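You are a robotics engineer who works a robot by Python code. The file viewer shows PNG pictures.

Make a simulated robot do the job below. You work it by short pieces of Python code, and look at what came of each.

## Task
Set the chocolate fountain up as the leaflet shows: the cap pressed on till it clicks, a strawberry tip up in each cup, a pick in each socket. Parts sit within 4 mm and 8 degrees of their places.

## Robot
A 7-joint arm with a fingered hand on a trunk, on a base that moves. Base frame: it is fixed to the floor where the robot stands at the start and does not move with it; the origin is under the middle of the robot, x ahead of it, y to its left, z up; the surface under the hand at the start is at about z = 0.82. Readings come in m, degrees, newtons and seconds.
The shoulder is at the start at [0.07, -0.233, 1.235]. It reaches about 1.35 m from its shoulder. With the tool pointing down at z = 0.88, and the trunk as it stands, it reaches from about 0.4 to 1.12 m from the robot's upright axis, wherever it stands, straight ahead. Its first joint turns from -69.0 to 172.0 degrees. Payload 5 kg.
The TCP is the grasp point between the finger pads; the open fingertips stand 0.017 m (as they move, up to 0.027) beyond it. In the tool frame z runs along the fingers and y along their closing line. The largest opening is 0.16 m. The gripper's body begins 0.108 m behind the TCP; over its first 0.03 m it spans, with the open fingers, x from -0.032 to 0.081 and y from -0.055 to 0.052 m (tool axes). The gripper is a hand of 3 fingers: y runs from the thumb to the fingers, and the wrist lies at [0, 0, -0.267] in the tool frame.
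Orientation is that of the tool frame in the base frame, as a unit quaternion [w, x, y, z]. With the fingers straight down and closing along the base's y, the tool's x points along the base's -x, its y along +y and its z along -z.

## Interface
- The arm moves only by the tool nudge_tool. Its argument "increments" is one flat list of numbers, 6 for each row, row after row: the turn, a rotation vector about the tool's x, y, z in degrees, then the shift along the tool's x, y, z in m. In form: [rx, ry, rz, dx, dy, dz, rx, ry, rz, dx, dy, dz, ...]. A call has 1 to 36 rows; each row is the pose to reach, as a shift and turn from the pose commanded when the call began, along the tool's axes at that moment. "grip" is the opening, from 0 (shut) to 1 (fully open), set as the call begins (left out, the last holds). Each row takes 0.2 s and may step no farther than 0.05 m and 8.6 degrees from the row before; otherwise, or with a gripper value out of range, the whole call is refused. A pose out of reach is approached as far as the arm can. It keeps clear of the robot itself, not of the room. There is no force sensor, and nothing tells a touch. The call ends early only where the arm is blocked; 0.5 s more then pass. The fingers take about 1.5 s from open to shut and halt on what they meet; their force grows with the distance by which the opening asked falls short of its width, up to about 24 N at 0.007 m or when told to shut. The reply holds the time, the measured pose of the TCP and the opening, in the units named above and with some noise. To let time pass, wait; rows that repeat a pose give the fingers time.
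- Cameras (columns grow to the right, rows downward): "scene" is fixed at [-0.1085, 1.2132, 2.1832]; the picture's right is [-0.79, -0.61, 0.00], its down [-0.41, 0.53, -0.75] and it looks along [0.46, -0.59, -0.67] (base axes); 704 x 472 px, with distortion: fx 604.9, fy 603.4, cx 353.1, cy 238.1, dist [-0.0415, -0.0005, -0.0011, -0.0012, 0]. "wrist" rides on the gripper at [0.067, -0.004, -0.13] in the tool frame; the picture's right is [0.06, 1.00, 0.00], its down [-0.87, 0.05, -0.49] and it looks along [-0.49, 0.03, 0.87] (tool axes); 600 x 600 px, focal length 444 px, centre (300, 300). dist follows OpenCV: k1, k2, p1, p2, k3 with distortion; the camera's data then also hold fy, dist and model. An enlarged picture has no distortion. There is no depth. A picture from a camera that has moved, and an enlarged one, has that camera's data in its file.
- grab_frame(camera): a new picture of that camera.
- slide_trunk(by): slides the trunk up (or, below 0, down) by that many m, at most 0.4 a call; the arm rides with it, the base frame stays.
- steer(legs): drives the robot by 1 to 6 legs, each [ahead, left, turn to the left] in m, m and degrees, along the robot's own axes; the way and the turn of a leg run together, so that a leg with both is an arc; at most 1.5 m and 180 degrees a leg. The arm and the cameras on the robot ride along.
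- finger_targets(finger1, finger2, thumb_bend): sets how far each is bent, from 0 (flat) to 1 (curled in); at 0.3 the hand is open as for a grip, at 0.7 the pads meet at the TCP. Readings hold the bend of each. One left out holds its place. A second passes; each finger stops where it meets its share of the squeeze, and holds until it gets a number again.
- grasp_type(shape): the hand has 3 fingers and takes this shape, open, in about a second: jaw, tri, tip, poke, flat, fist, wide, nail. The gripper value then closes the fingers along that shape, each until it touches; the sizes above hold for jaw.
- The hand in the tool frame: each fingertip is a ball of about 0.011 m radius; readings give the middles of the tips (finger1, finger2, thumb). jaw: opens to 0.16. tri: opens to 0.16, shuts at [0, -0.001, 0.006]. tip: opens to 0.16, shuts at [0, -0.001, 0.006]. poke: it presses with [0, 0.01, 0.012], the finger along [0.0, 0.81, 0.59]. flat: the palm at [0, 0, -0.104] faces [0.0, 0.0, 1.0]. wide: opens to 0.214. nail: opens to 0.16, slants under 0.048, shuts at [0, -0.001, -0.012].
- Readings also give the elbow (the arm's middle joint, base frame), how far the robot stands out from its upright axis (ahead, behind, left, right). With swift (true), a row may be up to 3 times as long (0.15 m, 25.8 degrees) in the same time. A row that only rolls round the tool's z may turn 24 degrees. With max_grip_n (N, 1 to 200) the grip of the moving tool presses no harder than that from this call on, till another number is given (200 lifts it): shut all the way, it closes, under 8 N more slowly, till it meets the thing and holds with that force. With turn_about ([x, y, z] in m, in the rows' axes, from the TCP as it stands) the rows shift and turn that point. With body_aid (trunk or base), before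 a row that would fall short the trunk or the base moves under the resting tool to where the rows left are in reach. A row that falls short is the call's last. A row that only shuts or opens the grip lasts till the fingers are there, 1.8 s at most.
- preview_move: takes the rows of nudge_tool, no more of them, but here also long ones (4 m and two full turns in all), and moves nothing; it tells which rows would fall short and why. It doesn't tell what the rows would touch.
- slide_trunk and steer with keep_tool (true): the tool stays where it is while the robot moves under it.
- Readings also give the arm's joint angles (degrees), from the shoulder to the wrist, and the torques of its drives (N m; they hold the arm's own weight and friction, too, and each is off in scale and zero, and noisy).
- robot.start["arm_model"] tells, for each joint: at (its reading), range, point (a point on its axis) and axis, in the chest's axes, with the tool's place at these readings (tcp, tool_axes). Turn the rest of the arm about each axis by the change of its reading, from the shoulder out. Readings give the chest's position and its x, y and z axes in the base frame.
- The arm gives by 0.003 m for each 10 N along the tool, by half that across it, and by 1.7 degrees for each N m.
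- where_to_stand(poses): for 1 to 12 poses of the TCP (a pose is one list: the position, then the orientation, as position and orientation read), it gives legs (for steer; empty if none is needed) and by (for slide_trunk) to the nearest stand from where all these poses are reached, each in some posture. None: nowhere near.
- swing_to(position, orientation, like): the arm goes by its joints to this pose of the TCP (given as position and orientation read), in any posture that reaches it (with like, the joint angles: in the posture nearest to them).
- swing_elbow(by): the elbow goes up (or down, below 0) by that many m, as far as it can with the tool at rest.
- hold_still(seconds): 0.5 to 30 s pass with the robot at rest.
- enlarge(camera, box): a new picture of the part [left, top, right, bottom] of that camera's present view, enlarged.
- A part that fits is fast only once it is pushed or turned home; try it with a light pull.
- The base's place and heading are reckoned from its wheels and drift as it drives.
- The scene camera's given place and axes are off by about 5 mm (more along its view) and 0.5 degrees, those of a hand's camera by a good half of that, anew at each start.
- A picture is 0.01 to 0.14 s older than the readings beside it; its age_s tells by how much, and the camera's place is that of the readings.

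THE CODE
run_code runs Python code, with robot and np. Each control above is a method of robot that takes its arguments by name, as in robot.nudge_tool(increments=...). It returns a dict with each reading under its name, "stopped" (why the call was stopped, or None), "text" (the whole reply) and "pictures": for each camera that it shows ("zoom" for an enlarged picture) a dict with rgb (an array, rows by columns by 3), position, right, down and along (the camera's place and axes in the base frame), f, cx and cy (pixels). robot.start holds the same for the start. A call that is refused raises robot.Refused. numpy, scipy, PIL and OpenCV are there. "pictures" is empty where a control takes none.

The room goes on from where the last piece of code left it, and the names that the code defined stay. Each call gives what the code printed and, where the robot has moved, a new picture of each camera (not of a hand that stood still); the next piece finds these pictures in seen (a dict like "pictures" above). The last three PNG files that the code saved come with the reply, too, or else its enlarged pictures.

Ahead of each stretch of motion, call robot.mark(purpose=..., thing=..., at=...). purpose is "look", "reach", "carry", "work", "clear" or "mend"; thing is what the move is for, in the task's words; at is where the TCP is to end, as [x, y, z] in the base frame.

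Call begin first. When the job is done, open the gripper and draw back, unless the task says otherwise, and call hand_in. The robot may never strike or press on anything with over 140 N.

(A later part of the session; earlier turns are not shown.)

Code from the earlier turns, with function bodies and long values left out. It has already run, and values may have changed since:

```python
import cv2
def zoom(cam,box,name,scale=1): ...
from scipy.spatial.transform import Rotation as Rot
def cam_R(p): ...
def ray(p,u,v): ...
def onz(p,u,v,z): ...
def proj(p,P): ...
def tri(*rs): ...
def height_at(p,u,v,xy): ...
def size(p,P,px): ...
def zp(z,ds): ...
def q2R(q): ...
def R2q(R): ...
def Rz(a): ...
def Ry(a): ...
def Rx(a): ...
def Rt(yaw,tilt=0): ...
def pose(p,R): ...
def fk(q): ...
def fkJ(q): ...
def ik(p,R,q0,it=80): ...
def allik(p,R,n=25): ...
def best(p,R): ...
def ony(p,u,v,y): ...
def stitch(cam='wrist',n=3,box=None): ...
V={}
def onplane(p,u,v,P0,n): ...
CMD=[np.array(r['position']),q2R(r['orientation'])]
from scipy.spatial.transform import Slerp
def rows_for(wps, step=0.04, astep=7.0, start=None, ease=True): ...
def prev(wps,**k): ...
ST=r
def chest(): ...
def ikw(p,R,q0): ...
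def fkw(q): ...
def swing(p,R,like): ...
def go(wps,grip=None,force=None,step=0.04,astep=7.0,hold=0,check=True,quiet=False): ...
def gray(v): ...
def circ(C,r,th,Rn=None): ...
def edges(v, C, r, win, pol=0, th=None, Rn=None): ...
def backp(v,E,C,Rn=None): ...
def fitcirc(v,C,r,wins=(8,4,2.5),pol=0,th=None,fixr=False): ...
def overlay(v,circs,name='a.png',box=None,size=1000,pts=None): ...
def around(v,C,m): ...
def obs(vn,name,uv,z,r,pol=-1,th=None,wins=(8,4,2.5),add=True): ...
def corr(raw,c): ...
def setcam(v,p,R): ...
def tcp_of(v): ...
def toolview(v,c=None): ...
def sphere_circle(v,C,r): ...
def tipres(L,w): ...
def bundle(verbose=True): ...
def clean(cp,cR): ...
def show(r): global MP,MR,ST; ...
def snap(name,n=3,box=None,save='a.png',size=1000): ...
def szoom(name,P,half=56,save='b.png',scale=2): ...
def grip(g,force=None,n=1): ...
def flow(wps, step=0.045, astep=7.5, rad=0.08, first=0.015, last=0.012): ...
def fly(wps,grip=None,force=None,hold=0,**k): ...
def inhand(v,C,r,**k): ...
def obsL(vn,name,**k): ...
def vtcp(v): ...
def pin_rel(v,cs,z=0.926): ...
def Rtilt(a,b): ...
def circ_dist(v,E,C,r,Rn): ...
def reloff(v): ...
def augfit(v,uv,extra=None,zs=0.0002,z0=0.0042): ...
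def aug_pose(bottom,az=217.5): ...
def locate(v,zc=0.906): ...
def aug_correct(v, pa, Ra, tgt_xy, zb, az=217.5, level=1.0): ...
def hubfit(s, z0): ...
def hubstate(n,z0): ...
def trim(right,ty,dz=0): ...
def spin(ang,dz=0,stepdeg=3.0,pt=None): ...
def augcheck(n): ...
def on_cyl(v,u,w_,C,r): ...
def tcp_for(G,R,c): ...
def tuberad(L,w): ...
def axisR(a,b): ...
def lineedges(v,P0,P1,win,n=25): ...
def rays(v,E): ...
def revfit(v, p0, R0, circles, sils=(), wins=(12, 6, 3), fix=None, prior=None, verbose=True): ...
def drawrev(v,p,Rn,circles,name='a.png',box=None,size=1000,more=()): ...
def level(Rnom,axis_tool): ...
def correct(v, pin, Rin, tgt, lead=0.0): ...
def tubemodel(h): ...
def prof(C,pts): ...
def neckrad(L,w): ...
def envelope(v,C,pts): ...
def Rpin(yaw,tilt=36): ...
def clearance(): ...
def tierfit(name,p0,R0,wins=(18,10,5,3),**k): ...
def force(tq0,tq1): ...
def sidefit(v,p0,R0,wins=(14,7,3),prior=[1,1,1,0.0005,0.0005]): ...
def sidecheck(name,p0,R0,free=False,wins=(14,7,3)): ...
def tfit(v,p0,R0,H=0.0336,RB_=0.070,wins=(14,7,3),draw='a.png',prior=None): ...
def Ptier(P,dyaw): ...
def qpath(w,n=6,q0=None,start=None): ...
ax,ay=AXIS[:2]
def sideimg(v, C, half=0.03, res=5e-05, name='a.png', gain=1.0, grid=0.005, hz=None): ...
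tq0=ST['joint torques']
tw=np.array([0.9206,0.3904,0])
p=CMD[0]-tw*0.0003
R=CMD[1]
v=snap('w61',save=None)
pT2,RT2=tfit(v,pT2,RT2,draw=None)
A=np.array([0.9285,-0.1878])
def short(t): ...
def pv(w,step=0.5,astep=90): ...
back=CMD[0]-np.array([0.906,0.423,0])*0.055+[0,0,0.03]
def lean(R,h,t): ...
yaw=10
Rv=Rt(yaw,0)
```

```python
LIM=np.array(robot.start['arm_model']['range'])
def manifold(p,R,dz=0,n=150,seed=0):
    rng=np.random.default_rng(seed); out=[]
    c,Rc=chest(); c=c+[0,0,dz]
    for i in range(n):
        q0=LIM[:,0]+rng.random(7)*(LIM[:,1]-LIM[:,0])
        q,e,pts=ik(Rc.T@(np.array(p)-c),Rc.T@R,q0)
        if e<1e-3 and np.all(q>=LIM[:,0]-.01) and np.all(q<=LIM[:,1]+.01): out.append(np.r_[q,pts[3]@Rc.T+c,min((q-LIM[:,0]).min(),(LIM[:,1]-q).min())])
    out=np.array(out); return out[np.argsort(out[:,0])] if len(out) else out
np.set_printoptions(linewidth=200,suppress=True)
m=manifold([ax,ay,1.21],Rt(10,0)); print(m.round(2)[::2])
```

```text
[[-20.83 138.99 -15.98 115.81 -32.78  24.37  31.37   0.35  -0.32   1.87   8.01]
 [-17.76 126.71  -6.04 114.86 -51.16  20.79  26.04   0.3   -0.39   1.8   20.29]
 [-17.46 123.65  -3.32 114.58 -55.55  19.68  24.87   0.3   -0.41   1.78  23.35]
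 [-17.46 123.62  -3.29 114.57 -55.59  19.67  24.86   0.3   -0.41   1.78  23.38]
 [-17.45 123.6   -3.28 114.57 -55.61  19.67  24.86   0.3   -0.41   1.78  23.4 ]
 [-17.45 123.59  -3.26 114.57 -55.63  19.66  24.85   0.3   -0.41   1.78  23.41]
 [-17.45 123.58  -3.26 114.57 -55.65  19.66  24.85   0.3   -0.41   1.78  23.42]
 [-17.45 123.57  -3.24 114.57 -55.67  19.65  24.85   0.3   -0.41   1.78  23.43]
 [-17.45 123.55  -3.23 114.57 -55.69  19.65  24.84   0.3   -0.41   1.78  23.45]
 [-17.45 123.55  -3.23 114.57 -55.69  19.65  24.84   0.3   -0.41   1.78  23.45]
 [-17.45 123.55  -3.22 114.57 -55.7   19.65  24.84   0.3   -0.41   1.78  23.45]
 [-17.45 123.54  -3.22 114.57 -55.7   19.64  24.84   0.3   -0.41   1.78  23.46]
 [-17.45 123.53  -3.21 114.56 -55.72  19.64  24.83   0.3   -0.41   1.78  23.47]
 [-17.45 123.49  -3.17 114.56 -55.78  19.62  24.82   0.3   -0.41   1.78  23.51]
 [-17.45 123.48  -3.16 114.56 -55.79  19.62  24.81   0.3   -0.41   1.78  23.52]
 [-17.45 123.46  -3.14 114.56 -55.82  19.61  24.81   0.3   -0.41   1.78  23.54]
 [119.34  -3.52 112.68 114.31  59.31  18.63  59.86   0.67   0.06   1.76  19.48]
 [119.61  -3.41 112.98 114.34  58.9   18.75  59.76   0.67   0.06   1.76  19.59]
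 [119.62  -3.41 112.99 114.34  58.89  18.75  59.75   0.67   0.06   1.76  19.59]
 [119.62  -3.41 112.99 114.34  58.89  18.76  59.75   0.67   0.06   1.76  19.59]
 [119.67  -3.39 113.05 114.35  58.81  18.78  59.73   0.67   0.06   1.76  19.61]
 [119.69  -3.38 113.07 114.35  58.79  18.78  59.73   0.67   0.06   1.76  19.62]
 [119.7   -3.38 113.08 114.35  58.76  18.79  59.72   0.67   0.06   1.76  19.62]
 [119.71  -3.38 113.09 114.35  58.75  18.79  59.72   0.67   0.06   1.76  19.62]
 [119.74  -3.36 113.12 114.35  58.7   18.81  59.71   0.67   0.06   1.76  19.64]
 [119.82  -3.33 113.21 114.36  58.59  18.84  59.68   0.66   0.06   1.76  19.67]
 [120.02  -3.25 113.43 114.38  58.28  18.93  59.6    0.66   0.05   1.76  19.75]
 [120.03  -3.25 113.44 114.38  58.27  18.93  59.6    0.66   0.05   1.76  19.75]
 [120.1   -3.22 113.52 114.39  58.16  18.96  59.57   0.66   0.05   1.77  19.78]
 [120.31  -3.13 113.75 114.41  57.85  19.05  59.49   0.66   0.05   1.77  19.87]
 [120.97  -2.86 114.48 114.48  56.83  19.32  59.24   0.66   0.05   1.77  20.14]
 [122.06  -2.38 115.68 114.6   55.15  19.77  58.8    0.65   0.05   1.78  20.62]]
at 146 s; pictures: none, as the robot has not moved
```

```python
def selfmotion(p,R,q0,n=260,ds=2.0):
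    c,Rc=chest(); pl=Rc.T@(np.array(p)-c); Rl=Rc.T@R
    q,e,_=ik(pl,Rl,q0); out=[]
    for sg in (-1,1):
        qq=q.copy(); last=None; seq=[]
        for i in range(n):
            P,Rr,J,pts=fkJ(qq); nv=np.linalg.svd(J)[2][-1]
            if last is None: nv=nv*np.sign(nv[2])*sg
            elif nv@last<0: nv=-nv
            last=nv; qq=qq+nv*ds
            for k in range(3):
                P,Rr,J,pts=fkJ(qq); er=np.r_[pl-P,0.3*cv2.Rodrigues(Rl@Rr.T)[0].ravel()]; qq=qq+np.degrees(np.linalg.pinv(J)@er)
            mg=min((qq-LIM[:,0]).min(),(LIM[:,1]-qq).min())
            if mg<0: break
            seq.append(np.r_[qq,pts[3]@Rc.T+c,mg])
        out=seq[::-1] if sg<0 else out+seq
    return np.array(out)
qn=np.array(ST['joint angles'])
for nm,p,R,q0 in (('here',CMD[0],CMD[1],qn),('A',np.r_[A,0.93],Rt(10,0),[20,90,-60,90,-30,0,0]),('top',[ax,ay,1.21],Rt(10,0),[-17,123,-3,115,-55,20,25]),('mid',[0.75,-0.2,1.08],Rt(10,25),qn)):
    s=selfmotion(p,R,q0); print(nm); print(s[np.r_[0:len(s):12,len(s)-1]].round(2))
```

```text
here
[[  99.9   103.19 -146.34  107.91   12.65   16.44  -13.84    0.07   -0.49    1.45    0.66]
 [  81.77   98.88 -134.38  107.69   20.87   15.61  -10.37    0.1    -0.5     1.48   12.62]
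 [  63.59   96.92 -119.73  107.52   25.53   14.95   -8.42    0.13   -0.5     1.49   27.27]
 [  45.63   96.06 -104.22  107.38   28.75   14.41   -7.09    0.14   -0.5     1.5    36.62]
 [  27.79   95.83  -88.45  107.25   31.46   13.9    -5.98    0.16   -0.5     1.51   36.75]
 [   9.95   96.1   -72.68  107.1    34.17   13.35   -4.88    0.17   -0.5     1.52   36.9 ]
 [  -9.53   97.15  -55.95  106.89   37.71   12.55   -3.46    0.19   -0.5     1.53   37.11]
 [ -27.77   99.39  -41.53  106.58   42.57   11.31   -1.55    0.22   -0.5     1.54   37.42]
 [ -45.87  104.38  -30.37  105.92   51.18    8.7     1.7     0.28   -0.49    1.56   20.13]
 [ -61.25  113.27  -26.62  104.64   64.8     3.44    6.33    0.36   -0.46    1.56    4.75]
 [ -65.49  116.72  -26.97  104.09   69.88    1.12    7.85    0.4    -0.45    1.56    0.51]]
A
[[ 103.68   38.98 -146.94   81.4   -43.3    16.95   34.02    0.61   -0.28    1.57    0.06]
 [  96.71   44.45 -130.81   79.61  -55.16   10.83   26.62    0.59   -0.32    1.52   16.19]
 [  87.93   48.02 -113.6    77.74  -65.2     3.8    20.67    0.57   -0.34    1.47   18.8 ]
 [  77.31   49.63  -94.28   75.71  -74.54   -4.54   15.6     0.55   -0.35    1.41    9.46]
 [  67.4    49.05  -76.23   73.78  -82.42  -13.     11.91    0.54   -0.34    1.35    1.58]
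 [  65.8    48.76  -73.23   73.44  -83.72  -14.5    11.38    0.54   -0.34    1.34    0.28]]
top
[[-23.89 146.55 -21.92 116.2  -20.68  25.82  35.17   0.39  -0.26   1.9    0.45]
 [-19.65 135.3  -13.08 115.56 -38.46  23.45  29.66   0.33  -0.34   1.85  11.7 ]
 [-17.41 122.58  -2.32 114.47 -57.07  19.28  24.49   0.29  -0.42   1.77  24.42]
 [-19.68 111.48  10.58 113.27 -72.52  14.44  21.     0.27  -0.46   1.68  11.48]
 [-28.85 103.77  27.35 112.27 -83.44  10.27  19.18   0.27  -0.48   1.61   0.56]
 [-28.85 103.77  27.35 112.27 -83.44  10.27  19.18   0.27  -0.48   1.61   0.56]]
mid
[[ 128.17   77.98 -146.55  123.24  -47.9   -16.12   26.68    0.3    -0.49    1.56    0.45]
 [ 113.42   80.99 -128.57  123.03  -52.66  -17.1    25.51    0.28   -0.49    1.52   18.43]
 [  97.73   82.32 -110.77  122.89  -55.78  -17.79   24.78    0.28   -0.49    1.5    21.11]
 [  81.74   82.78  -93.08  122.77  -58.29  -18.37   24.21    0.27   -0.49    1.48   21.23]
 [  65.71   82.59  -75.4   122.65  -60.72  -18.95   23.67    0.27   -0.49    1.46   21.35]
 [  48.55   81.54  -56.16  122.49  -63.78  -19.71   23.03    0.27   -0.49    1.44   20.22]
 [  33.4    79.22  -38.22  122.26  -67.85  -20.78   22.22    0.26   -0.49    1.4    16.15]
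 [  20.5    73.97  -20.37  121.83  -75.06  -22.8    20.94    0.26   -0.48    1.35    8.94]
 [  15.23   67.66   -9.59  121.32  -82.95  -25.19   19.82    0.26   -0.46    1.29    1.05]]
at 146 s; pictures: none, as the robot has not moved
```

```python
def best(p,R,q0,dz=0):
    # best joint margin along the self-motion (limits ignored while tracing)
    c,Rc=chest(); c=c+[0,0,dz]; pl=Rc.T@(np.array(p)-c); Rl=Rc.T@R; qq=np.array(q0,float)
    def pol(qq,n):
        for k in range(n):
            P,Rr,J,pts=fkJ(qq); er=np.r_[pl-P,0.3*cv2.Rodrigues(Rl@Rr.T)[0].ravel()]; d=np.degrees(J.T@np.linalg.solve(J@J.T+1e-5*np.eye(6),er)); qq=qq+d*min(1,10/max(1e-9,np.abs(d).max()))
        return qq
    q=pol(qq,60); bb=(-999,)
    for sg in (-1,1):
        qq=q.copy(); last=None
        for i in range(50):
            P,Rr,J,pts=fkJ(qq); nv=np.linalg.svd(J)[2][-1]
            nv=nv*np.sign(nv[2])*sg if last is None else nv*np.sign(nv@last); last=nv; qq=pol(qq+nv*2,2)
            mg=min((qq-LIM[:,0]).min(),(LIM[:,1]-qq).min())
            if mg>bb[0]: bb=(round(mg,1),qq.round(0),(pts[3]@Rc.T+c).round(2))
    return bb
q0=[110,70,-135,110,-80,0,20]
for dz in (0,0.055):
    for z in (1.04,1.12,1.17,1.21):
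        print(dz,z,best([ax,ay,z],Rt(10,0),q0,dz))
    print(dz,'lean',best([ax,ay,1.21],lean(Rt(10,0),20,8),q0,dz))
```

```text
0 1.04 (np.float64(11.8), array([ 118.,   79., -135.,  109.,  -72.,   -1.,   18.]), array([ 0.29, -0.49,  1.53]))
0 1.12 (np.float64(4.7), array([ 133.,   80., -141.,  111.,  -79.,    3.,   19.]), array([ 0.28, -0.49,  1.55]))
0 1.17 (np.float64(1.1), array([ 142.,   79., -145.,  112.,  -83.,    7.,   19.]), array([ 0.27, -0.49,  1.57]))
0 1.21 (np.float64(-1.3), array([ 148.,   77., -148.,  112.,  -85.,   10.,   19.]), array([ 0.27, -0.49,  1.59]))
0 lean (np.float64(-1.8), array([ 155.,   86., -149.,  115.,  -86.,    5.,   17.]), array([ 0.22, -0.5 ,  1.53]))
0.055 1.04 (np.float64(16.9), array([ 107.,   79., -130.,  107.,  -67.,   -3.,   16.]), array([ 0.31, -0.49,  1.57]))
0.055 1.12 (np.float64(9.6), array([ 123.,   80., -137.,  110.,  -74.,    0.,   18.]), array([ 0.29, -0.49,  1.59]))
0.055 1.17 (np.float64(5.3), array([ 132.,   80., -141.,  111.,  -79.,    3.,   19.]), array([ 0.28, -0.49,  1.61]))
0.055 1.21 (np.float64(2.2), array([ 139.,   79., -144.,  112.,  -82.,    6.,   19.]), array([ 0.27, -0.49,  1.62]))
0.055 lean (np.float64(3.0), array([ 144.,   87., -144.,  115.,  -81.,    1.,   16.]), array([ 0.22, -0.5 ,  1.57]))
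at 146 s; pictures: none, as the robot has not moved
```

```python
fam={'out':[90,60,-110,100,-60,0,20],'upR':[-17,123,-3,115,-55,20,25],'upL':[120,-3,113,114,59,19,60]}
tg={'A':[*A,0.886],'B':[0.9242,0.1175,0.87],'mid':[0.6585,0.0387,0.86],'small':[0.946,-0.305,0.86],'crown':[0.928,-0.4795,0.85],'cap':[0.742,-0.118,0.84],'top':[ax,ay,1.21],'low':[ax,ay,1.04],'berry':[0.49,0.075,0.85],'pick':[0.52,0.44,0.94],'cup1':[0.597,-0.448,0.86],'cup3':[0.53,-0.34,0.86]}
for k,p in tg.items():
    print(k)
    for f,q0 in fam.items(): b=best(p,Rt(10,0),q0); print('    ',f,b[0],b[1],b[2])
```

```text
A
     out 25.6 [  88.   45. -121.   76.  -58.    6.   22.] [ 0.58 -0.32  1.46]
     upR -8.1 [-74. 155.   8.  81. -16.  23.  51.] [ 0.67 -0.18  1.6 ]
     upL 15.9 [ 93.  -7. 130.  77.  51.  11.  97.] [0.73 0.09 1.5 ]
B
     out 25.9 [  88.   26. -121.   82.  -58.    2.   47.] [ 0.69 -0.16  1.45]
     upR -15.8 [-82. 163.  36.  85. -39.  12.  59.] [ 0.71 -0.08  1.55]
     upL -2.0 [100. -25. 149.  85.  36.  13. 108.] [0.69 0.28 1.55]
mid
     out 25.0 [  84.   46. -122.  117.  -59.  -19.   57.] [ 0.58 -0.33  1.43]
     upR -8.9 [-75. 155.  21. 119. -27. -12.  68.] [ 0.67 -0.17  1.59]
     upL -3.8 [101. -27. 150. 118.  36. -13.  91.] [0.67 0.3  1.56]
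small
     out 26.6 [  84.   46. -120.   62.  -57.   12.    9.] [ 0.57 -0.33  1.43]
     upR -13.3 [-79. 154.  -2.  69.  -3.  31.  53.] [ 0.67 -0.19  1.55]
     upL 24.8 [ 85.   3. 122.  61.  59.  10. 102.] [ 0.73 -0.    1.43]
crown
     out 25.7 [  79.   47. -121.   40.  -57.   23.   -8.] [ 0.57 -0.33  1.4 ]
     upR -20.7 [-87. 145.  -1.  52.  -1.  41.  44.] [ 0.63 -0.27  1.48]
     upL 21.4 [ 80.  22. 126.  37.  62.  18. 103.] [ 0.67 -0.18  1.39]
cap
     out 27.3 [  83.   55. -120.  103.  -56.  -11.   35.] [ 0.51 -0.39  1.43]
     upR -6.4 [-72. 153.   7. 105. -14.   1.  55.] [ 0.65 -0.2   1.61]
     upL 8.1 [ 95. -14. 139. 104.  42.  -5.  84.] [0.72 0.17 1.51]
top
     out -1.6 [ 147.   78. -147.  112.  -86.    9.   19.] [ 0.27 -0.49  1.59]
     upR 25.3 [-17. 122.  -1. 114. -58.  19.  24.] [ 0.29 -0.42  1.77]
     upL 23.9 [128.   1. 123. 115.  45.  22.  56.] [0.63 0.02 1.82]
low
     out 11.9 [ 118.   79. -135.  109.  -72.   -1.   18.] [ 0.29 -0.49  1.53]
     upR 27.8 [-38. 118.   3. 111. -47.   8.  25.] [ 0.37 -0.43  1.69]
     upL 24.0 [108.   1. 123. 111.  53.   6.  61.] [0.71 0.02 1.64]
berry
     out 11.5 [  65.   49. -108.  132.  -72.  -37.   70.] [ 0.53 -0.34  1.32]
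     upR -15.0 [-81. 162.  18. 133. -24. -32.  78.] [ 0.7  -0.11  1.54]
     upL -8.6 [ 96. -32. 156. 133.  33. -32.  89.] [0.65 0.35 1.51]
pick
     out 19.9 [  91.   -3. -119.  120.  -64.  -13.  109.] [0.73 0.12 1.48]
     upR -32.1 [-98. 179.  70. 119. -76. -16. 107.] [0.73 0.09 1.42]
     upL -69.3 [ 68. -92.  97. 120.  64. -13. 145.] [0.18 0.62 1.49]
cup1
     out 29.0 [  83.   84. -118.   96.  -55.   -4.    0.] [ 0.25 -0.5   1.47]
     upR 9.3 [-57. 113.  -1.  98. -30.   5.  14.] [ 0.37 -0.46  1.58]
     upL 24.8 [ 86.  13. 122.  95.  59.  -6.  62.] [ 0.71 -0.11  1.45]
cup3
     out 29.6 [  79.   88. -117.  112.  -54.  -14.   10.] [ 0.22 -0.5   1.47]
     upR 13.5 [-52. 107.  -0. 113. -36.  -9.  17.] [ 0.31 -0.48  1.56]
     upL 23.5 [ 85.   5. 123. 112.  61. -16.  56.] [ 0.72 -0.03  1.44]
at 146 s; pictures: none, as the robot has not moved
```

```python
for dz in (0.03,0.04,0.052):
    D=np.array([0,0,-dz]); Rv=Rt(10,0)
    w=[(back,CMD[1]),(np.array([0.62,-0.26,1.10]),Rt(15,50)),(np.array([0.80,-0.19,1.02]),Rt(yaw,20)),(np.r_[A,0.93],Rv),(np.r_[A,0.886],Rv),(np.r_[A,1.0]+D,Rv),(np.array([0.78,-0.26,1.21])+D,Rv),(np.array([ax,ay,1.21])+D,Rv),(np.array([ax,ay,1.04])+D,Rv)]
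    print(dz,pv(w,step=0.1,astep=20))
```

```text
0.03 every row is in reach | 
0.04 every row is in reach | 
0.052 every row is in reach |
at 146 s; pictures: scene, wrist
```

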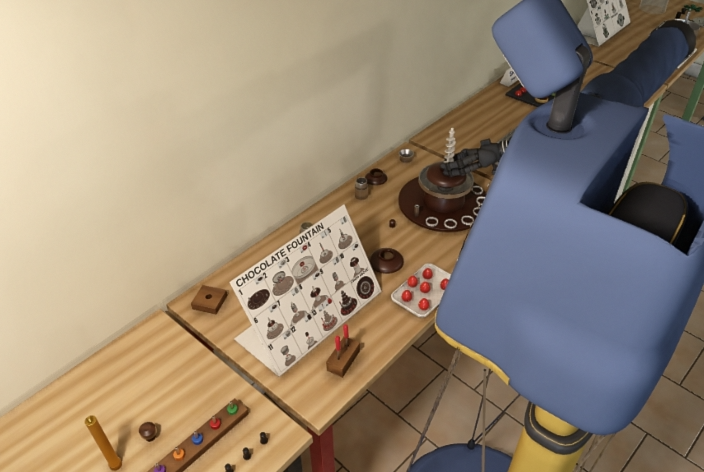

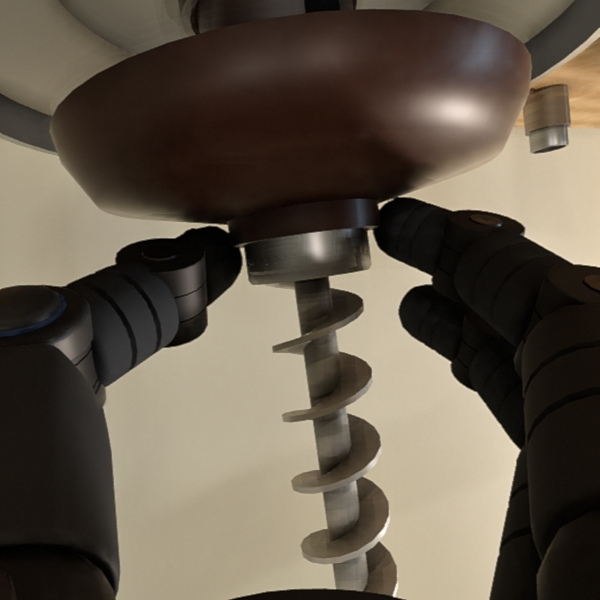

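```python
def handpts(g):
    y=0.011+0.08*g; P=[]
    for x,s in ((0.015,1),(-0.015,1),(0,-1)):
        for z,yy,r in ((0.006,y,0.011),(-0.015,y+0.010,0.013),(-0.035,y+0.016,0.014),(-0.06,0.6*y+0.032,0.015),(-0.085,0.3*y+0.038,0.016),(-0.11,0.04,0.017)): P.append([x,s*yy,z,r])
    P+=[[0.067,-0.004,-0.135,0.028],[0.04,0,-0.14,0.03],[0,0,-0.145,0.04],[0,0.03,-0.135,0.03],[0,-0.03,-0.135,0.03],[0,0,-0.19,0.05],[0,0,-0.23,0.055],[0,0,-0.27,0.06]]
    return np.array(P)
TOWER=[(0.17,0.845),(0.10,0.926),(0.070,0.955),(0.055,0.965),(0.025,0.989),(0.0165,1.10),(0.009,1.131)]
OBST=[]
def hclear(w,g,extra=None,n=3,skip=0):
    H=handpts(g)
    if extra is not None: H=np.vstack([H,extra])
    pp,Rp=CMD; out=[]
    for x in w:
        p,R=np.array(x[0]),x[1]; sl=Slerp([0,1],Rot.from_matrix([Rp,R])); m=9
        for k in range(1,n+1):
            Q=pp+(p-pp)*k/n+H[:,:3]@sl([k/n])[0].as_matrix().T
            for cx,cy,r,z in [(ax,ay,r,z) for r,z in TOWER]+OBST:
                d=np.hypot(np.maximum(0,np.hypot(Q[:,0]-cx,Q[:,1]-cy)-r),np.maximum(0,Q[:,2]-z))-H[:,3]; m=min(m,d.min())
        out.append(m); pp,Rp=p,R
    return (np.array(out)*1000).round(0)
Rv=Rt(10,0); hd=np.array([np.cos(np.radians(25)),np.sin(np.radians(25)),0])
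w=[(CMD[0]-hd*0.062+[0,0,0.045],CMD[1]),(np.array([0.60,-0.24,1.07]),Rt(18,52)),(np.array([0.74,-0.17,1.05]),Rt(12,28)),(np.r_[A-[0.004,0],0.975],Rt(10,2)),(np.r_[A,0.925],Rv)]
f=flow(w,rad=0.05); print(len(f),hclear(f,0.45))
```

```text
16 [  4.  15.  29.  16.  16.  25.  24.  34.  59.  88.  93. 110. 140. 145. 133. 126.]
at 146 s; pictures: none, as the robot has not moved
```

```python
robot.mark(purpose='clear',thing='large tier',at=list(map(float,w[0][0])))
go([(CMD[0],CMD[1])],grip=0.45,force=12,hold=1)
v=snap('w62',save=None); sideimg(v,[ax,ay,0.97],0.08,hz=0.04,res=0.00013,name='b.png')
pA=np.r_[A,0.886]-Rv[:,1]*0.002
robot.mark(purpose='reach',thing='plain tube',at=list(map(float,pA)))
w=w[:3]+[(pA+[-0.004,0,0.085],Rt(10,2)),(pA,Rv)]
fly(w,rad=0.05,first=0.012,last=0.008)
v=snap('w63',save=None)
f=fitcirc(v,np.r_[A,0.888],0.0197,wins=(10,5,2.5)); print(f['C'],f['r'],f['n'],f['rms'])
overlay(v,[(f['C'],f['r']),(np.r_[f['C'][:2],0.865],0.0245),(np.r_[f['C'][:2],0.82],0.0245)],box=around(v,f['C'],0.06));
tp,tR=vtcp(v); print('in tool',tR.T@(f['C']-tp))
```

```text
t 146.4 stopped None tcp [ 0.6671 -0.3341  0.9876] err mm [ 0.3  0.2 -0.4] (read [ 0.9 -1.1  0.1] ) rot [ 0.12  0.12 -0.29] w 0.0503 bend [0.56, 0.5, 0.6] 
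   q [47.1, 96.6, -105.1, 108.4, 28.1, 13.7, -7.6] tq [1.61, 36.38, 16.35, 3.9, 3.61, 0.21, 0.2] tips [[0.0159, 0.0376, 0.0073], [-0.0156, 0.0515, 0.0062], [0.0, -0.0384, 0.006]]
right [ 0.3941 -0.9191  0.    ] towards [0.9191 0.3941 0.    ]
t 150.4 stopped None tcp [ 0.9295 -0.1888  0.885 ] err mm [ 0.7  1.  -1. ] (read [ 0.4  0.1 -1.1] ) rot [0.1  0.18 0.19] w 0.0729 bend [0.52, 0.52, 0.52] 
   q [72.4, 49.0, -90.4, 73.7, -73.5, -7.3, 13.4] tq [41.47, 12.1, 21.28, 2.84, 0.37, -0.32, 0.23] tips [[0.0149, 0.0462, 0.0055], [-0.0149, 0.0468, 0.0056], [0.0, -0.048, 0.0035]]
[ 0.9285 -0.1871  0.888 ] 0.019668248922517294 84 0.293403232011296
in tool [ 0.0007  0.0018 -0.003 ]
at 150 s; pictures: scene, wrist, b.png, a.png
```

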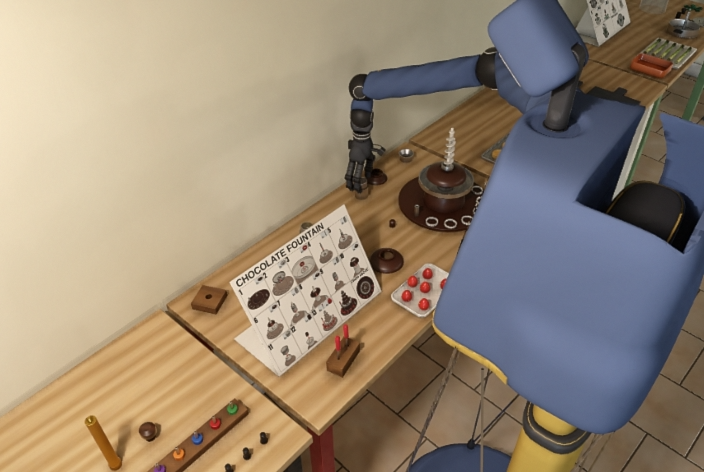

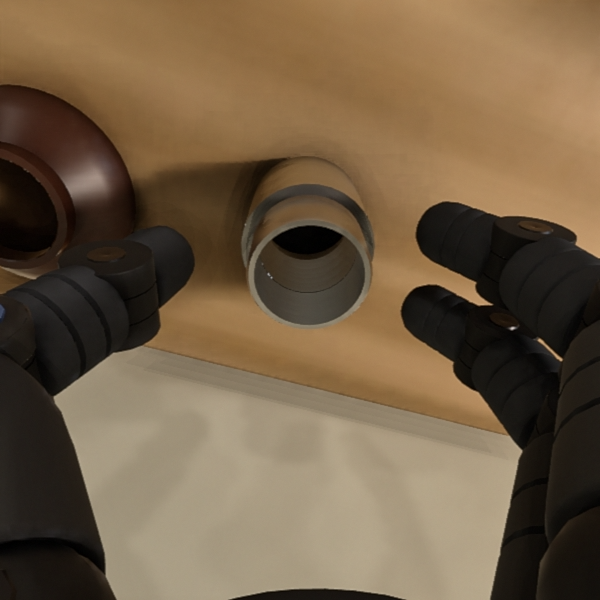

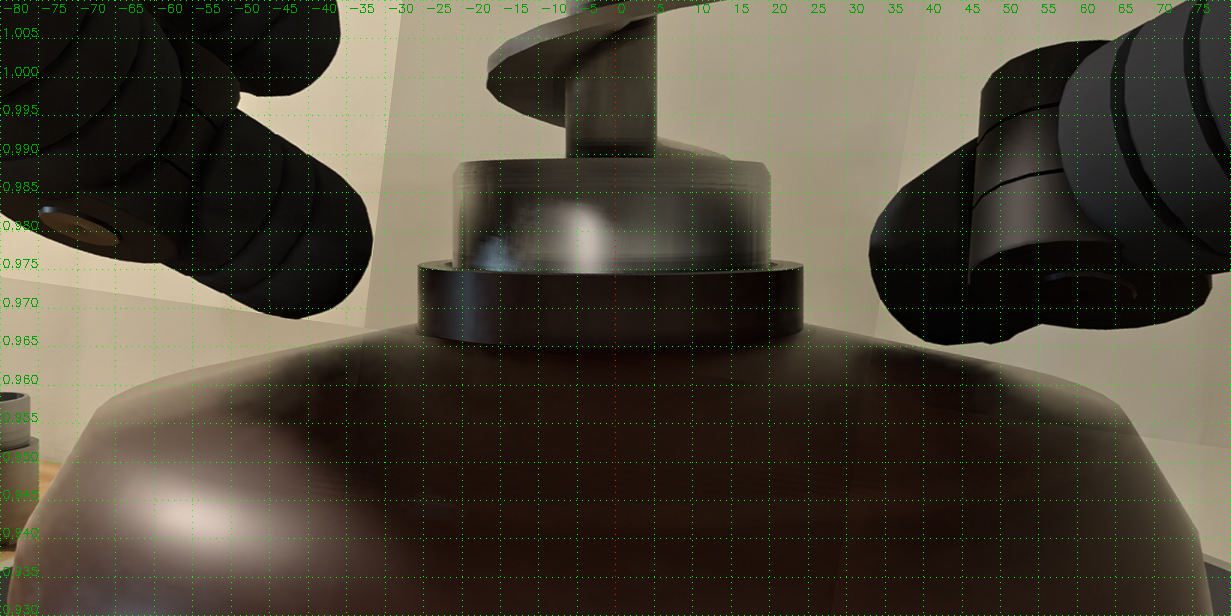

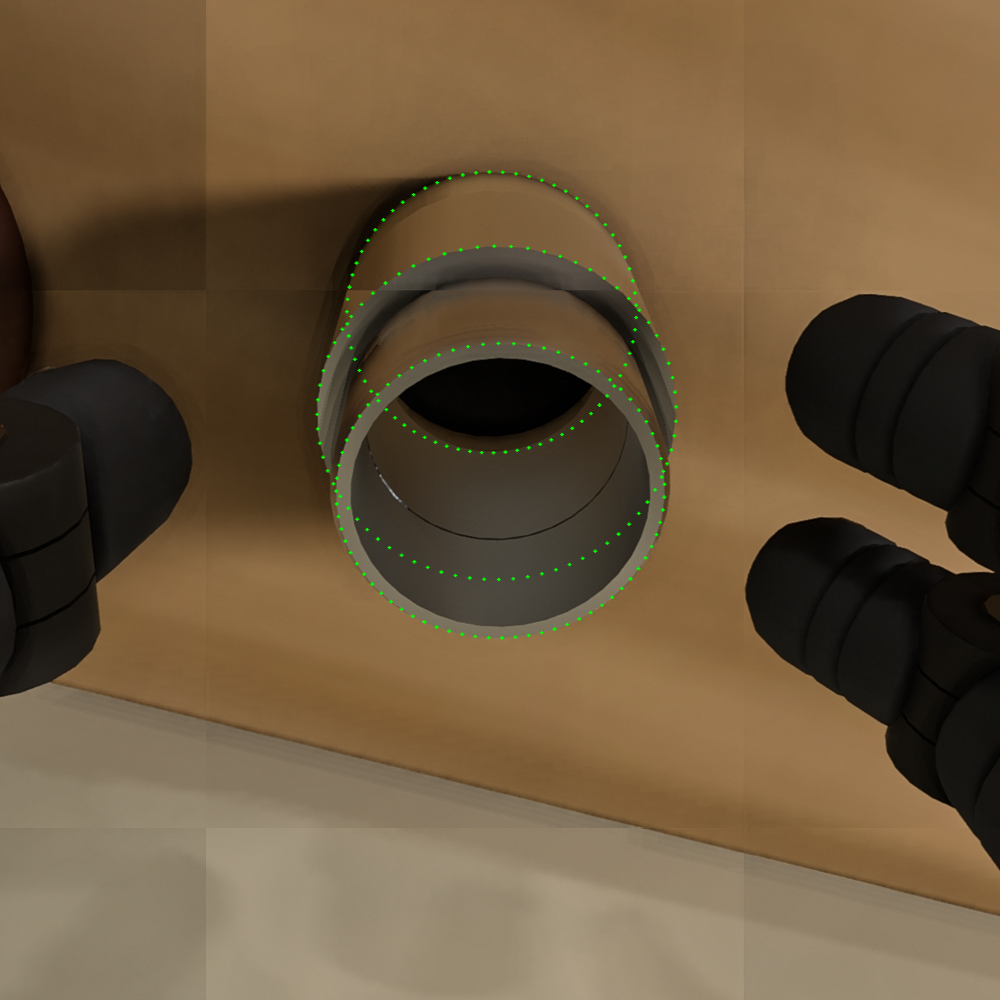

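```python
p=CMD[0]+Rv[:,0]*0.0005
go([(p,Rv)],grip=0,force=14,hold=6)
print(ST['trunk travel left (down, up)'])
robot.mark(purpose='carry',thing='plain tube',at=[float(ax),float(ay),1.042])
by=min(0.05,ST['trunk travel left (down, up)'][1]-0.004)
r=robot.slide_trunk(by=by); CMD[0]=CMD[0]+[0,0,by]; show(r); print(r['trunk travel left (down, up)'])
v=snap('w64',save=None)
tv=toolview(v); f=fitcirc(tv,[0,0.002,-0.003],0.0197,wins=(10,5,2.5)); print(f['C'],f['r'],f['n'],f['rms'])
overlay(tv,[(f['C'],f['r']),(f['C']+[0,0,0.023],0.0245),(f['C']+[0,0,0.068],0.0245)],box=around(tv,f['C'],0.05));
```

```text
t 153.5 stopped None tcp [ 0.9302 -0.189   0.8857] err mm [ 1.9  0.9 -0.3] (read [ 0.4 -0.1 -1.3] ) rot [ 0.17 -0.    0.12] w 0.0318 bend [0.62, 0.62, 0.62] 
   q [72.4, 49.0, -90.4, 73.8, -73.4, -7.4, 13.4] tq [42.05, 11.4, 21.58, 2.42, 0.35, -0.22, 0.21] tips [[0.0146, 0.0256, 0.0061], [-0.0142, 0.0266, 0.0059], [0.0, -0.0268, 0.0034]]
[-0.884, 0.056]
t 154.8 stopped None tcp [ 0.9291 -0.1896  0.9345] err mm [ 0.7  0.2 -1.5] (read [ 0.1 -0.5 -0.4] ) rot [0.13 0.11 0.08] w 0.0318 bend [0.62, 0.62, 0.62] 
   q [72.9, 49.1, -91.2, 74.1, -73.1, -7.0, 13.7] tq [42.65, 11.58, 21.89, 2.54, 0.35, -0.32, 0.21] tips [[0.0146, 0.0256, 0.0061], [-0.0142, 0.0266, 0.0059], [0.0, -0.0268, 0.0034]]
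[-0.934, 0.006]
[-0.      0.0024 -0.003 ] 0.019732426813231202 73 0.549942820853278
at 155 s; pictures: scene, wrist, a.png
```

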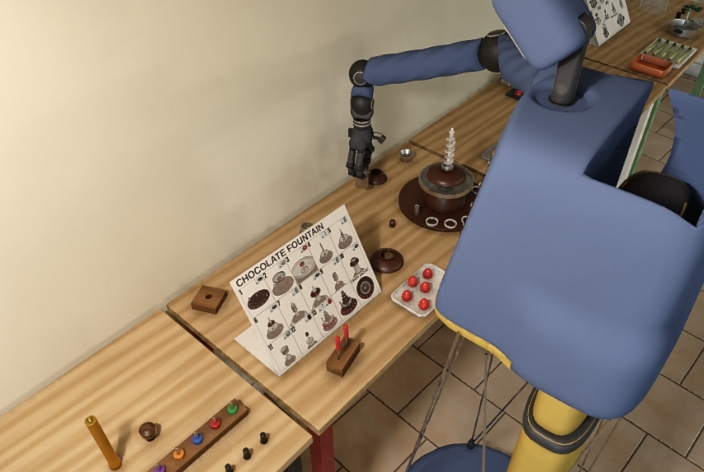

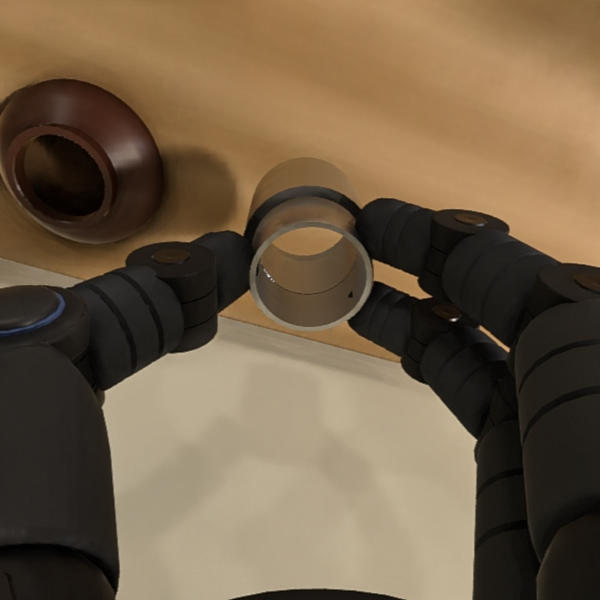

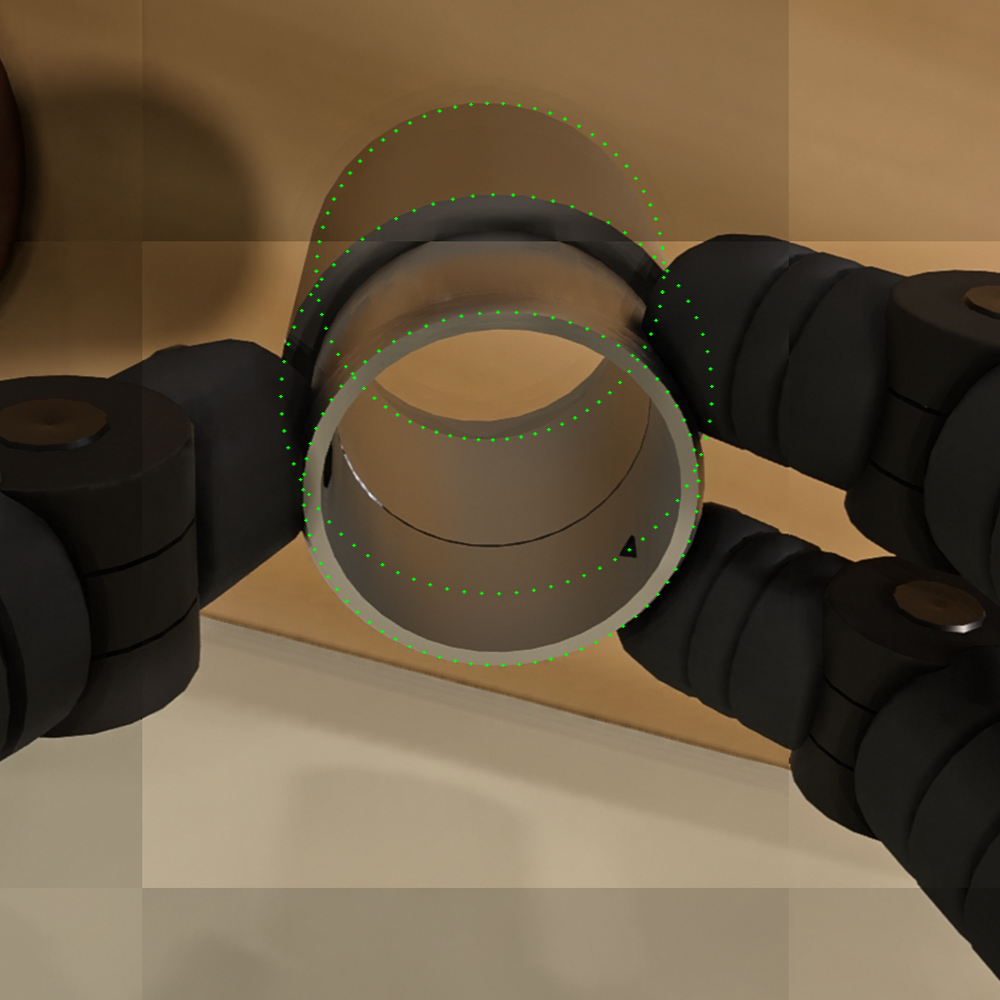

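```python
def tubefit(v,p0,R0,draw='a.png',wins=(8,4,2.5),h=0.068):
    tv=toolview(v); tp,tR=vtcp(v)
    cs=[(h,0.0197,(-50,50),0),(h,0.0179,'all',0),(h-0.023,0.0245,(-45,45),0),(0,0.0245,(-65,65),0)]
    p,Rn=revfit(tv,p0,R0,cs,[],wins=wins)
    a=tR@Rn[:,2]; print(' bottom',tp+tR@p,'axis',a,'tilt',np.degrees(np.arccos(a[2])).round(2))
    if draw: drawrev(tv,p,Rn,[c[:2] for c in cs],draw,box=around(tv,p+Rn[:,2]*0.04,0.06))
    return p,Rn
v=V['w64']
pU,RU_=tubefit(v,np.array([0,0.0024,0.065]),np.diag([1.,-1,-1]))
for z in (0.848,0.850,0.852):
    f=fitcirc(v,[0.946,-0.305,z],0.025,wins=(25,12,5,2.5),fixr=False); print(z,f['C'],f['r'],f['n'],f['rms'])
overlay(v,[(f['C'],f['r']),(f['C'],0.0214),(np.r_[f['C'][:2],0.82],0.042)],'b.png',box=around(v,f['C'],0.06));
top=np.array([ax,ay,1.143])-Rv@pU
w=[(np.array([0.90,-0.20,1.08]),Rv),(np.array([0.77,-0.28,top[2]+0.002]),Rv),(top,Rv)]
print(top,pv(w+[(top-[0,0,0.17],Rv)],step=0.05))
```

```text
fit [-0.      0.0011  0.0644] axis [ 0.0038  0.0186 -0.9998] inl 223 / 224 med 0.27
 bottom [ 0.9288 -0.1884  0.8701] axis [-0.0051  0.0153  0.9999] tilt 0.93
0.848 [ 0.9457 -0.3034  0.848 ] 0.024502547607043727 50 0.5429547311717033
0.85 [ 0.9447 -0.3043  0.85  ] 0.023614430805008507 26 0.7077105462106347
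0.852 [ 0.9468 -0.3048  0.852 ] 0.02457747240737501 78 0.2552373870925202
[ 0.6681 -0.3328  1.2074] every row is in reach |
at 155 s; pictures: scene, wrist, a.png, b.png
```

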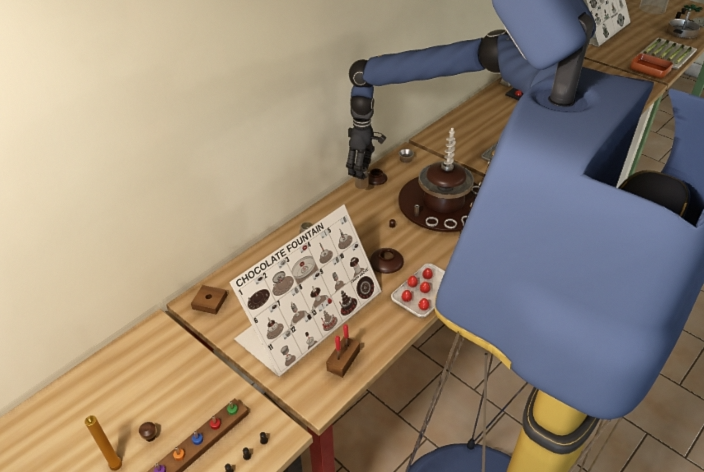

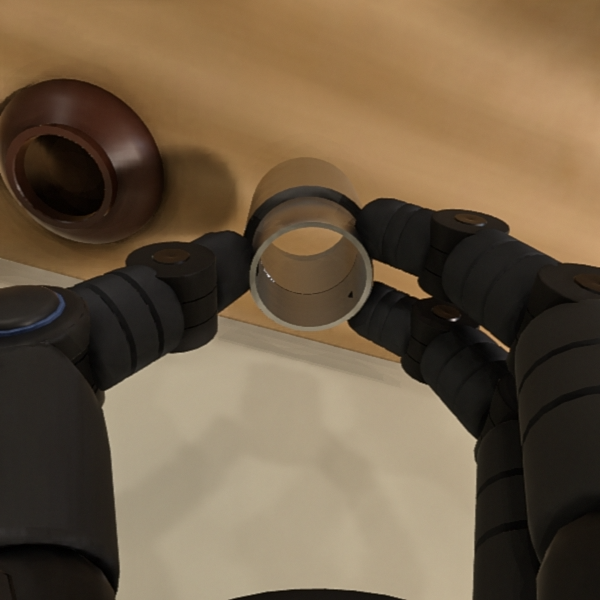

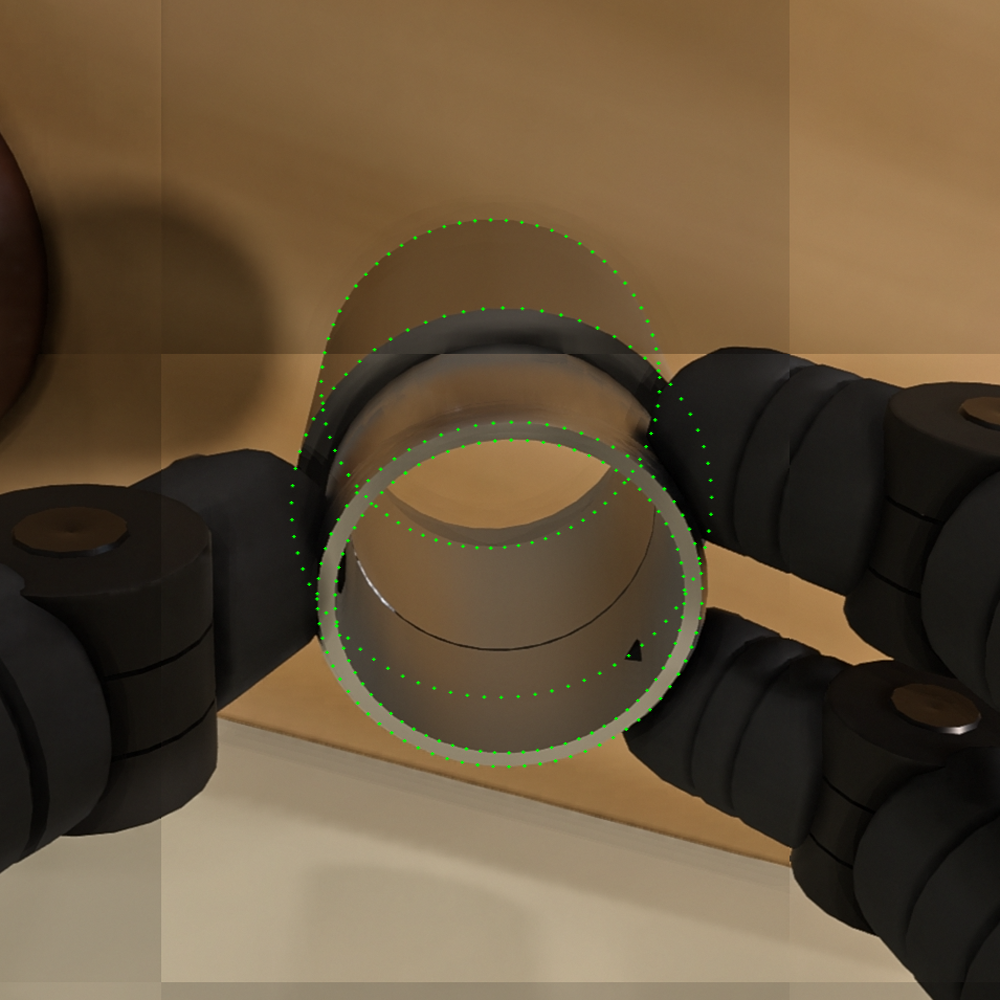

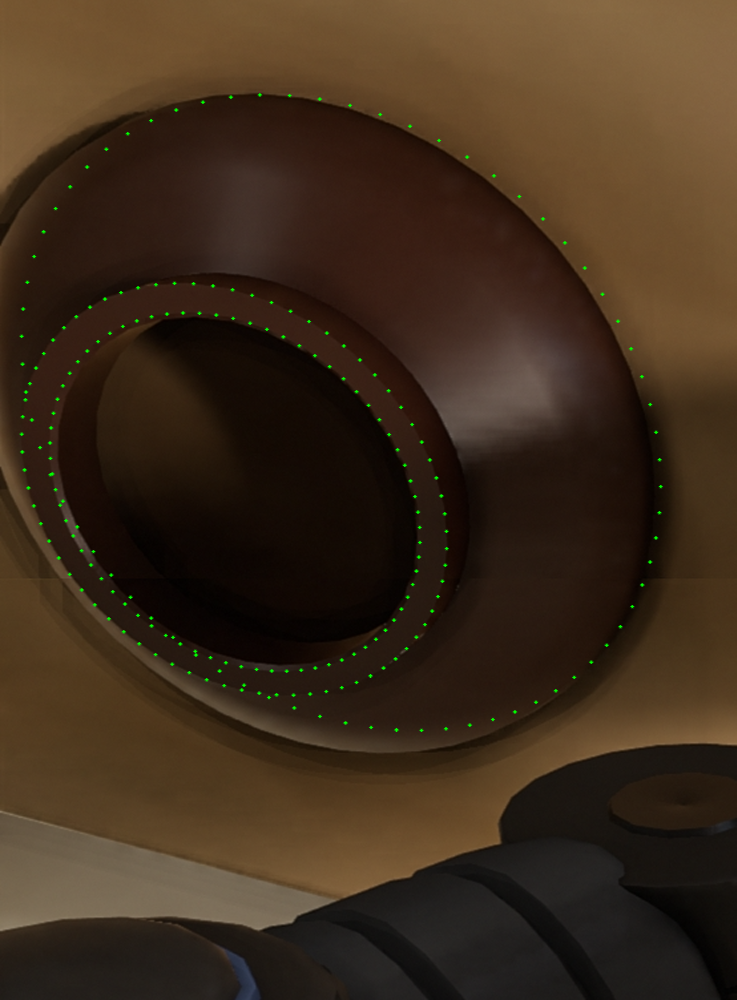

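```python
SM=np.array([0.9482,-0.3065,0.8484])
Rl=level(Rv,RU_[:,2])
top=np.array([ax,ay,1.145])-Rl@pU
w=[(np.array([0.90,-0.20,1.08]),Rv),(np.array([0.77,-0.28,top[2]+0.002]),Rl),(top,Rl)]
fly(w,step=0.04,rad=0.06,last=0.010)
v=snap('w65',save=None); pU,RU_=tubefit(v,pU,RU_,draw=None)
tp,tR=vtcp(v)
f=fitcirc(v,[ax,ay,0.9757],0.025,wins=(8,4,2.5),fixr=True); print(f['C'],f['r'],f['n'],f['rms'])
overlay(v,[(np.r_[ax,ay,0.9757],0.025),(np.r_[ax,ay,0.942],0.070),(np.r_[ax,ay,1.1187],0.009),(np.r_[ax,ay,0.989],0.0197),(tp+tR@pU,0.0245)],box=around(v,[ax,ay,1.05],0.11));
```

```text
t 158.2 stopped None tcp [ 0.67   -0.3346  1.2085] err mm [ 1.4 -0.6 -0.9] (read [ 1.4 -1.  -1.3] ) rot [ 0.13 -0.02  0.1 ] w 0.0318 bend [0.62, 0.62, 0.62] 
   q [135.7, 80.3, -138.2, 111.6, -84.5, 6.1, 18.3] tq [17.06, -33.02, 23.04, -0.86, 0.28, -0.13, 0.23] tips [[0.0146, 0.0256, 0.0061], [-0.0142, 0.0266, 0.0059], [0.0, -0.0268, 0.0034]]
fit [-0.0001  0.0009  0.0642] axis [ 0.0021  0.0201 -0.9998] inl 213 / 216 med 0.27
 bottom [ 0.6694 -0.3324  1.1443] axis [ 0.001  -0.0004  1.    ] tilt 0.06
[ 0.669  -0.3305  0.9757] 0.025 36 0.6298549952044099
at 158 s; pictures: scene, wrist, a.png
```

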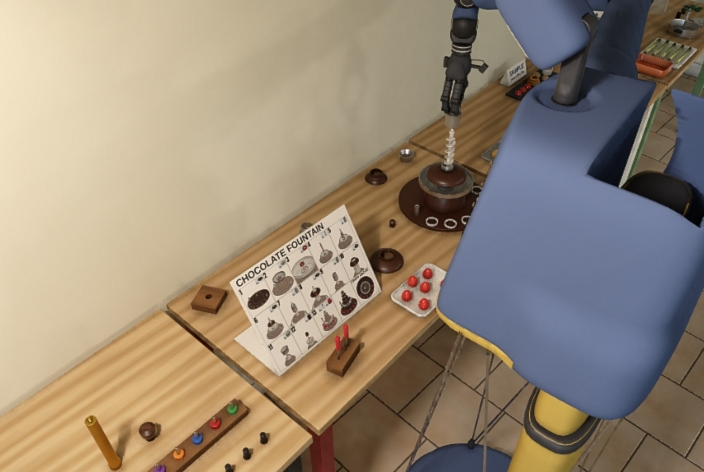

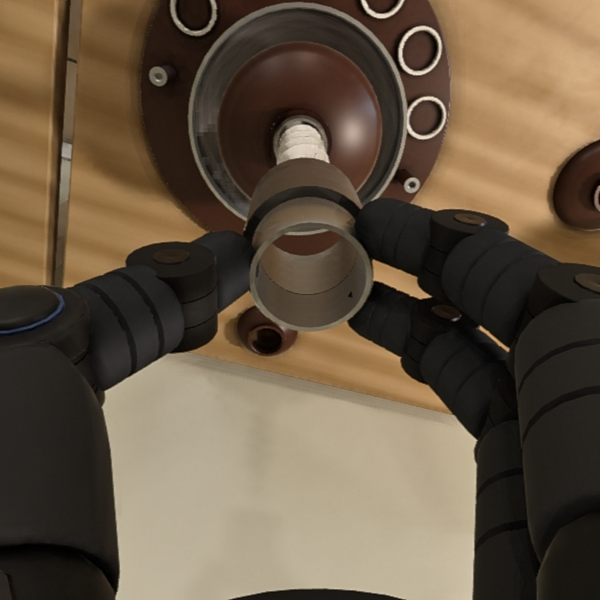

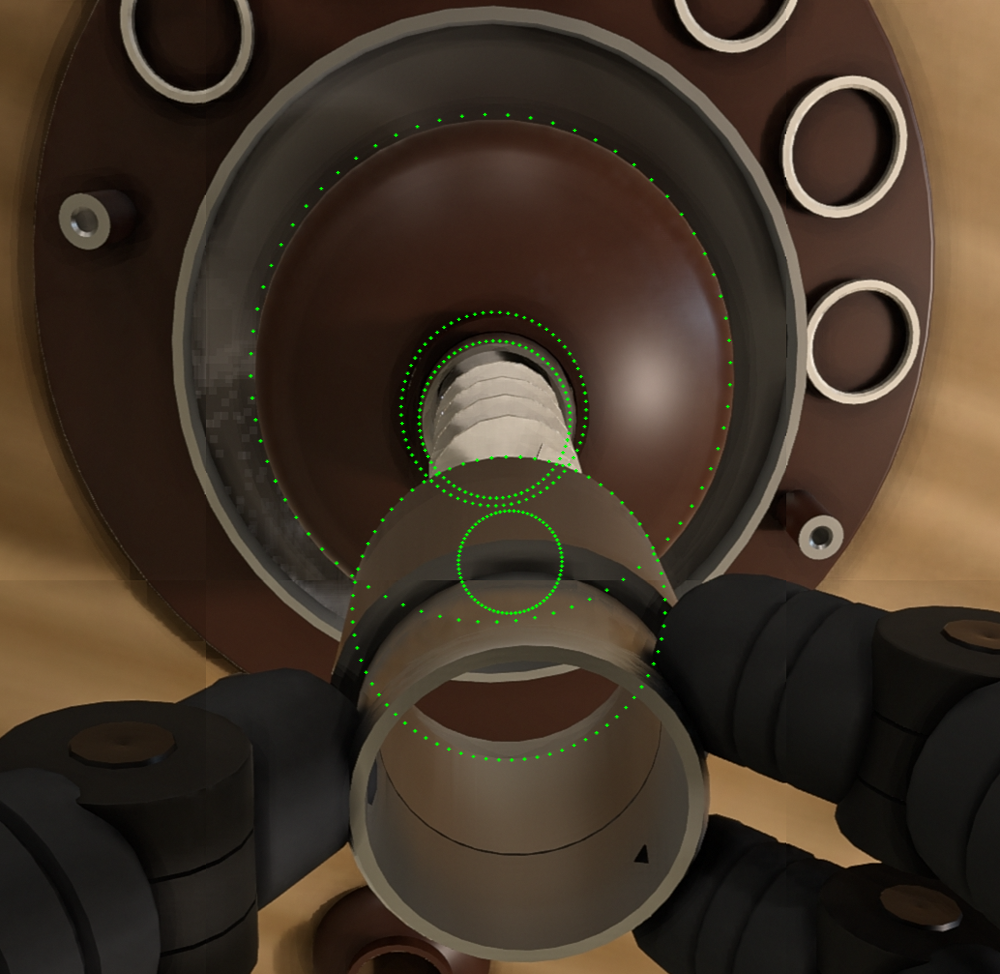

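```python
ax,ay=0.6686,-0.3309
R=CMD[1]
p=np.array([ax,ay,1.060])-R@pU+np.array([-0.0004,0.0003,0])
fly([(p+[0,0,0.045],R),(p,R)],step=0.025,first=0.01,last=0.008)
tq0=ST['joint torques']
v=snap('w66',save=None); pU,RU_=tubefit(v,pU,RU_,draw=None)
tp,tR=vtcp(v); topc=tp+tR@(pU+RU_[:,2]*0.068); print('tube top',topc)
f1=fitcirc(v,[ax,ay,1.131],0.003,wins=(10,5,2.5)); print('pin',f1['C'],f1['r'],f1['n'],f1['rms'])
f=fitcirc(v,[ax,ay,0.942],0.069,wins=(8,4,2.5)); print('tier',f['C'],f['r'],f['n'],f['rms'])
overlay(v,[(f['C'],f['r']),(f1['C'],f1['r']),(np.r_[f1['C'][:2],1.1187],0.009),(topc,0.0179)],box=around(v,[ax,ay,1.10],0.06));
```

```text
t 159.6 stopped None tcp [ 0.6688 -0.3331  1.1241] err mm [ 0.  -0.4 -0.1] (read [-0.7 -0.6 -1.4] ) rot [ 0.11 -0.07  0.11] w 0.0306 bend [0.62, 0.62, 0.62] 
   q [121.9, 80.7, -133.4, 110.5, -77.2, 1.2, 17.7] tq [18.48, -24.04, 22.78, 0.72, 0.46, -0.27, 0.17] tips [[0.0146, 0.0256, 0.0061], [-0.0142, 0.0266, 0.0059], [-0.0003, -0.0269, 0.005]]
fit [-0.0001  0.0015  0.0645] axis [ 0.0017  0.0052 -1.    ] inl 213 / 214 med 0.25
 bottom [ 0.6682 -0.3303  1.0597] axis [ 0.0032 -0.0147  0.9999] tilt 0.86
tube top [ 0.6684 -0.3313  1.1277]
pin [ 0.6685 -0.3314  1.131 ] 0.003292054406964377 55 0.5231190443265197
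tier [ 0.6705 -0.33    0.942 ] 0.07049871053648187 48 0.4137915703465196
at 160 s; pictures: scene, wrist, a.png
```

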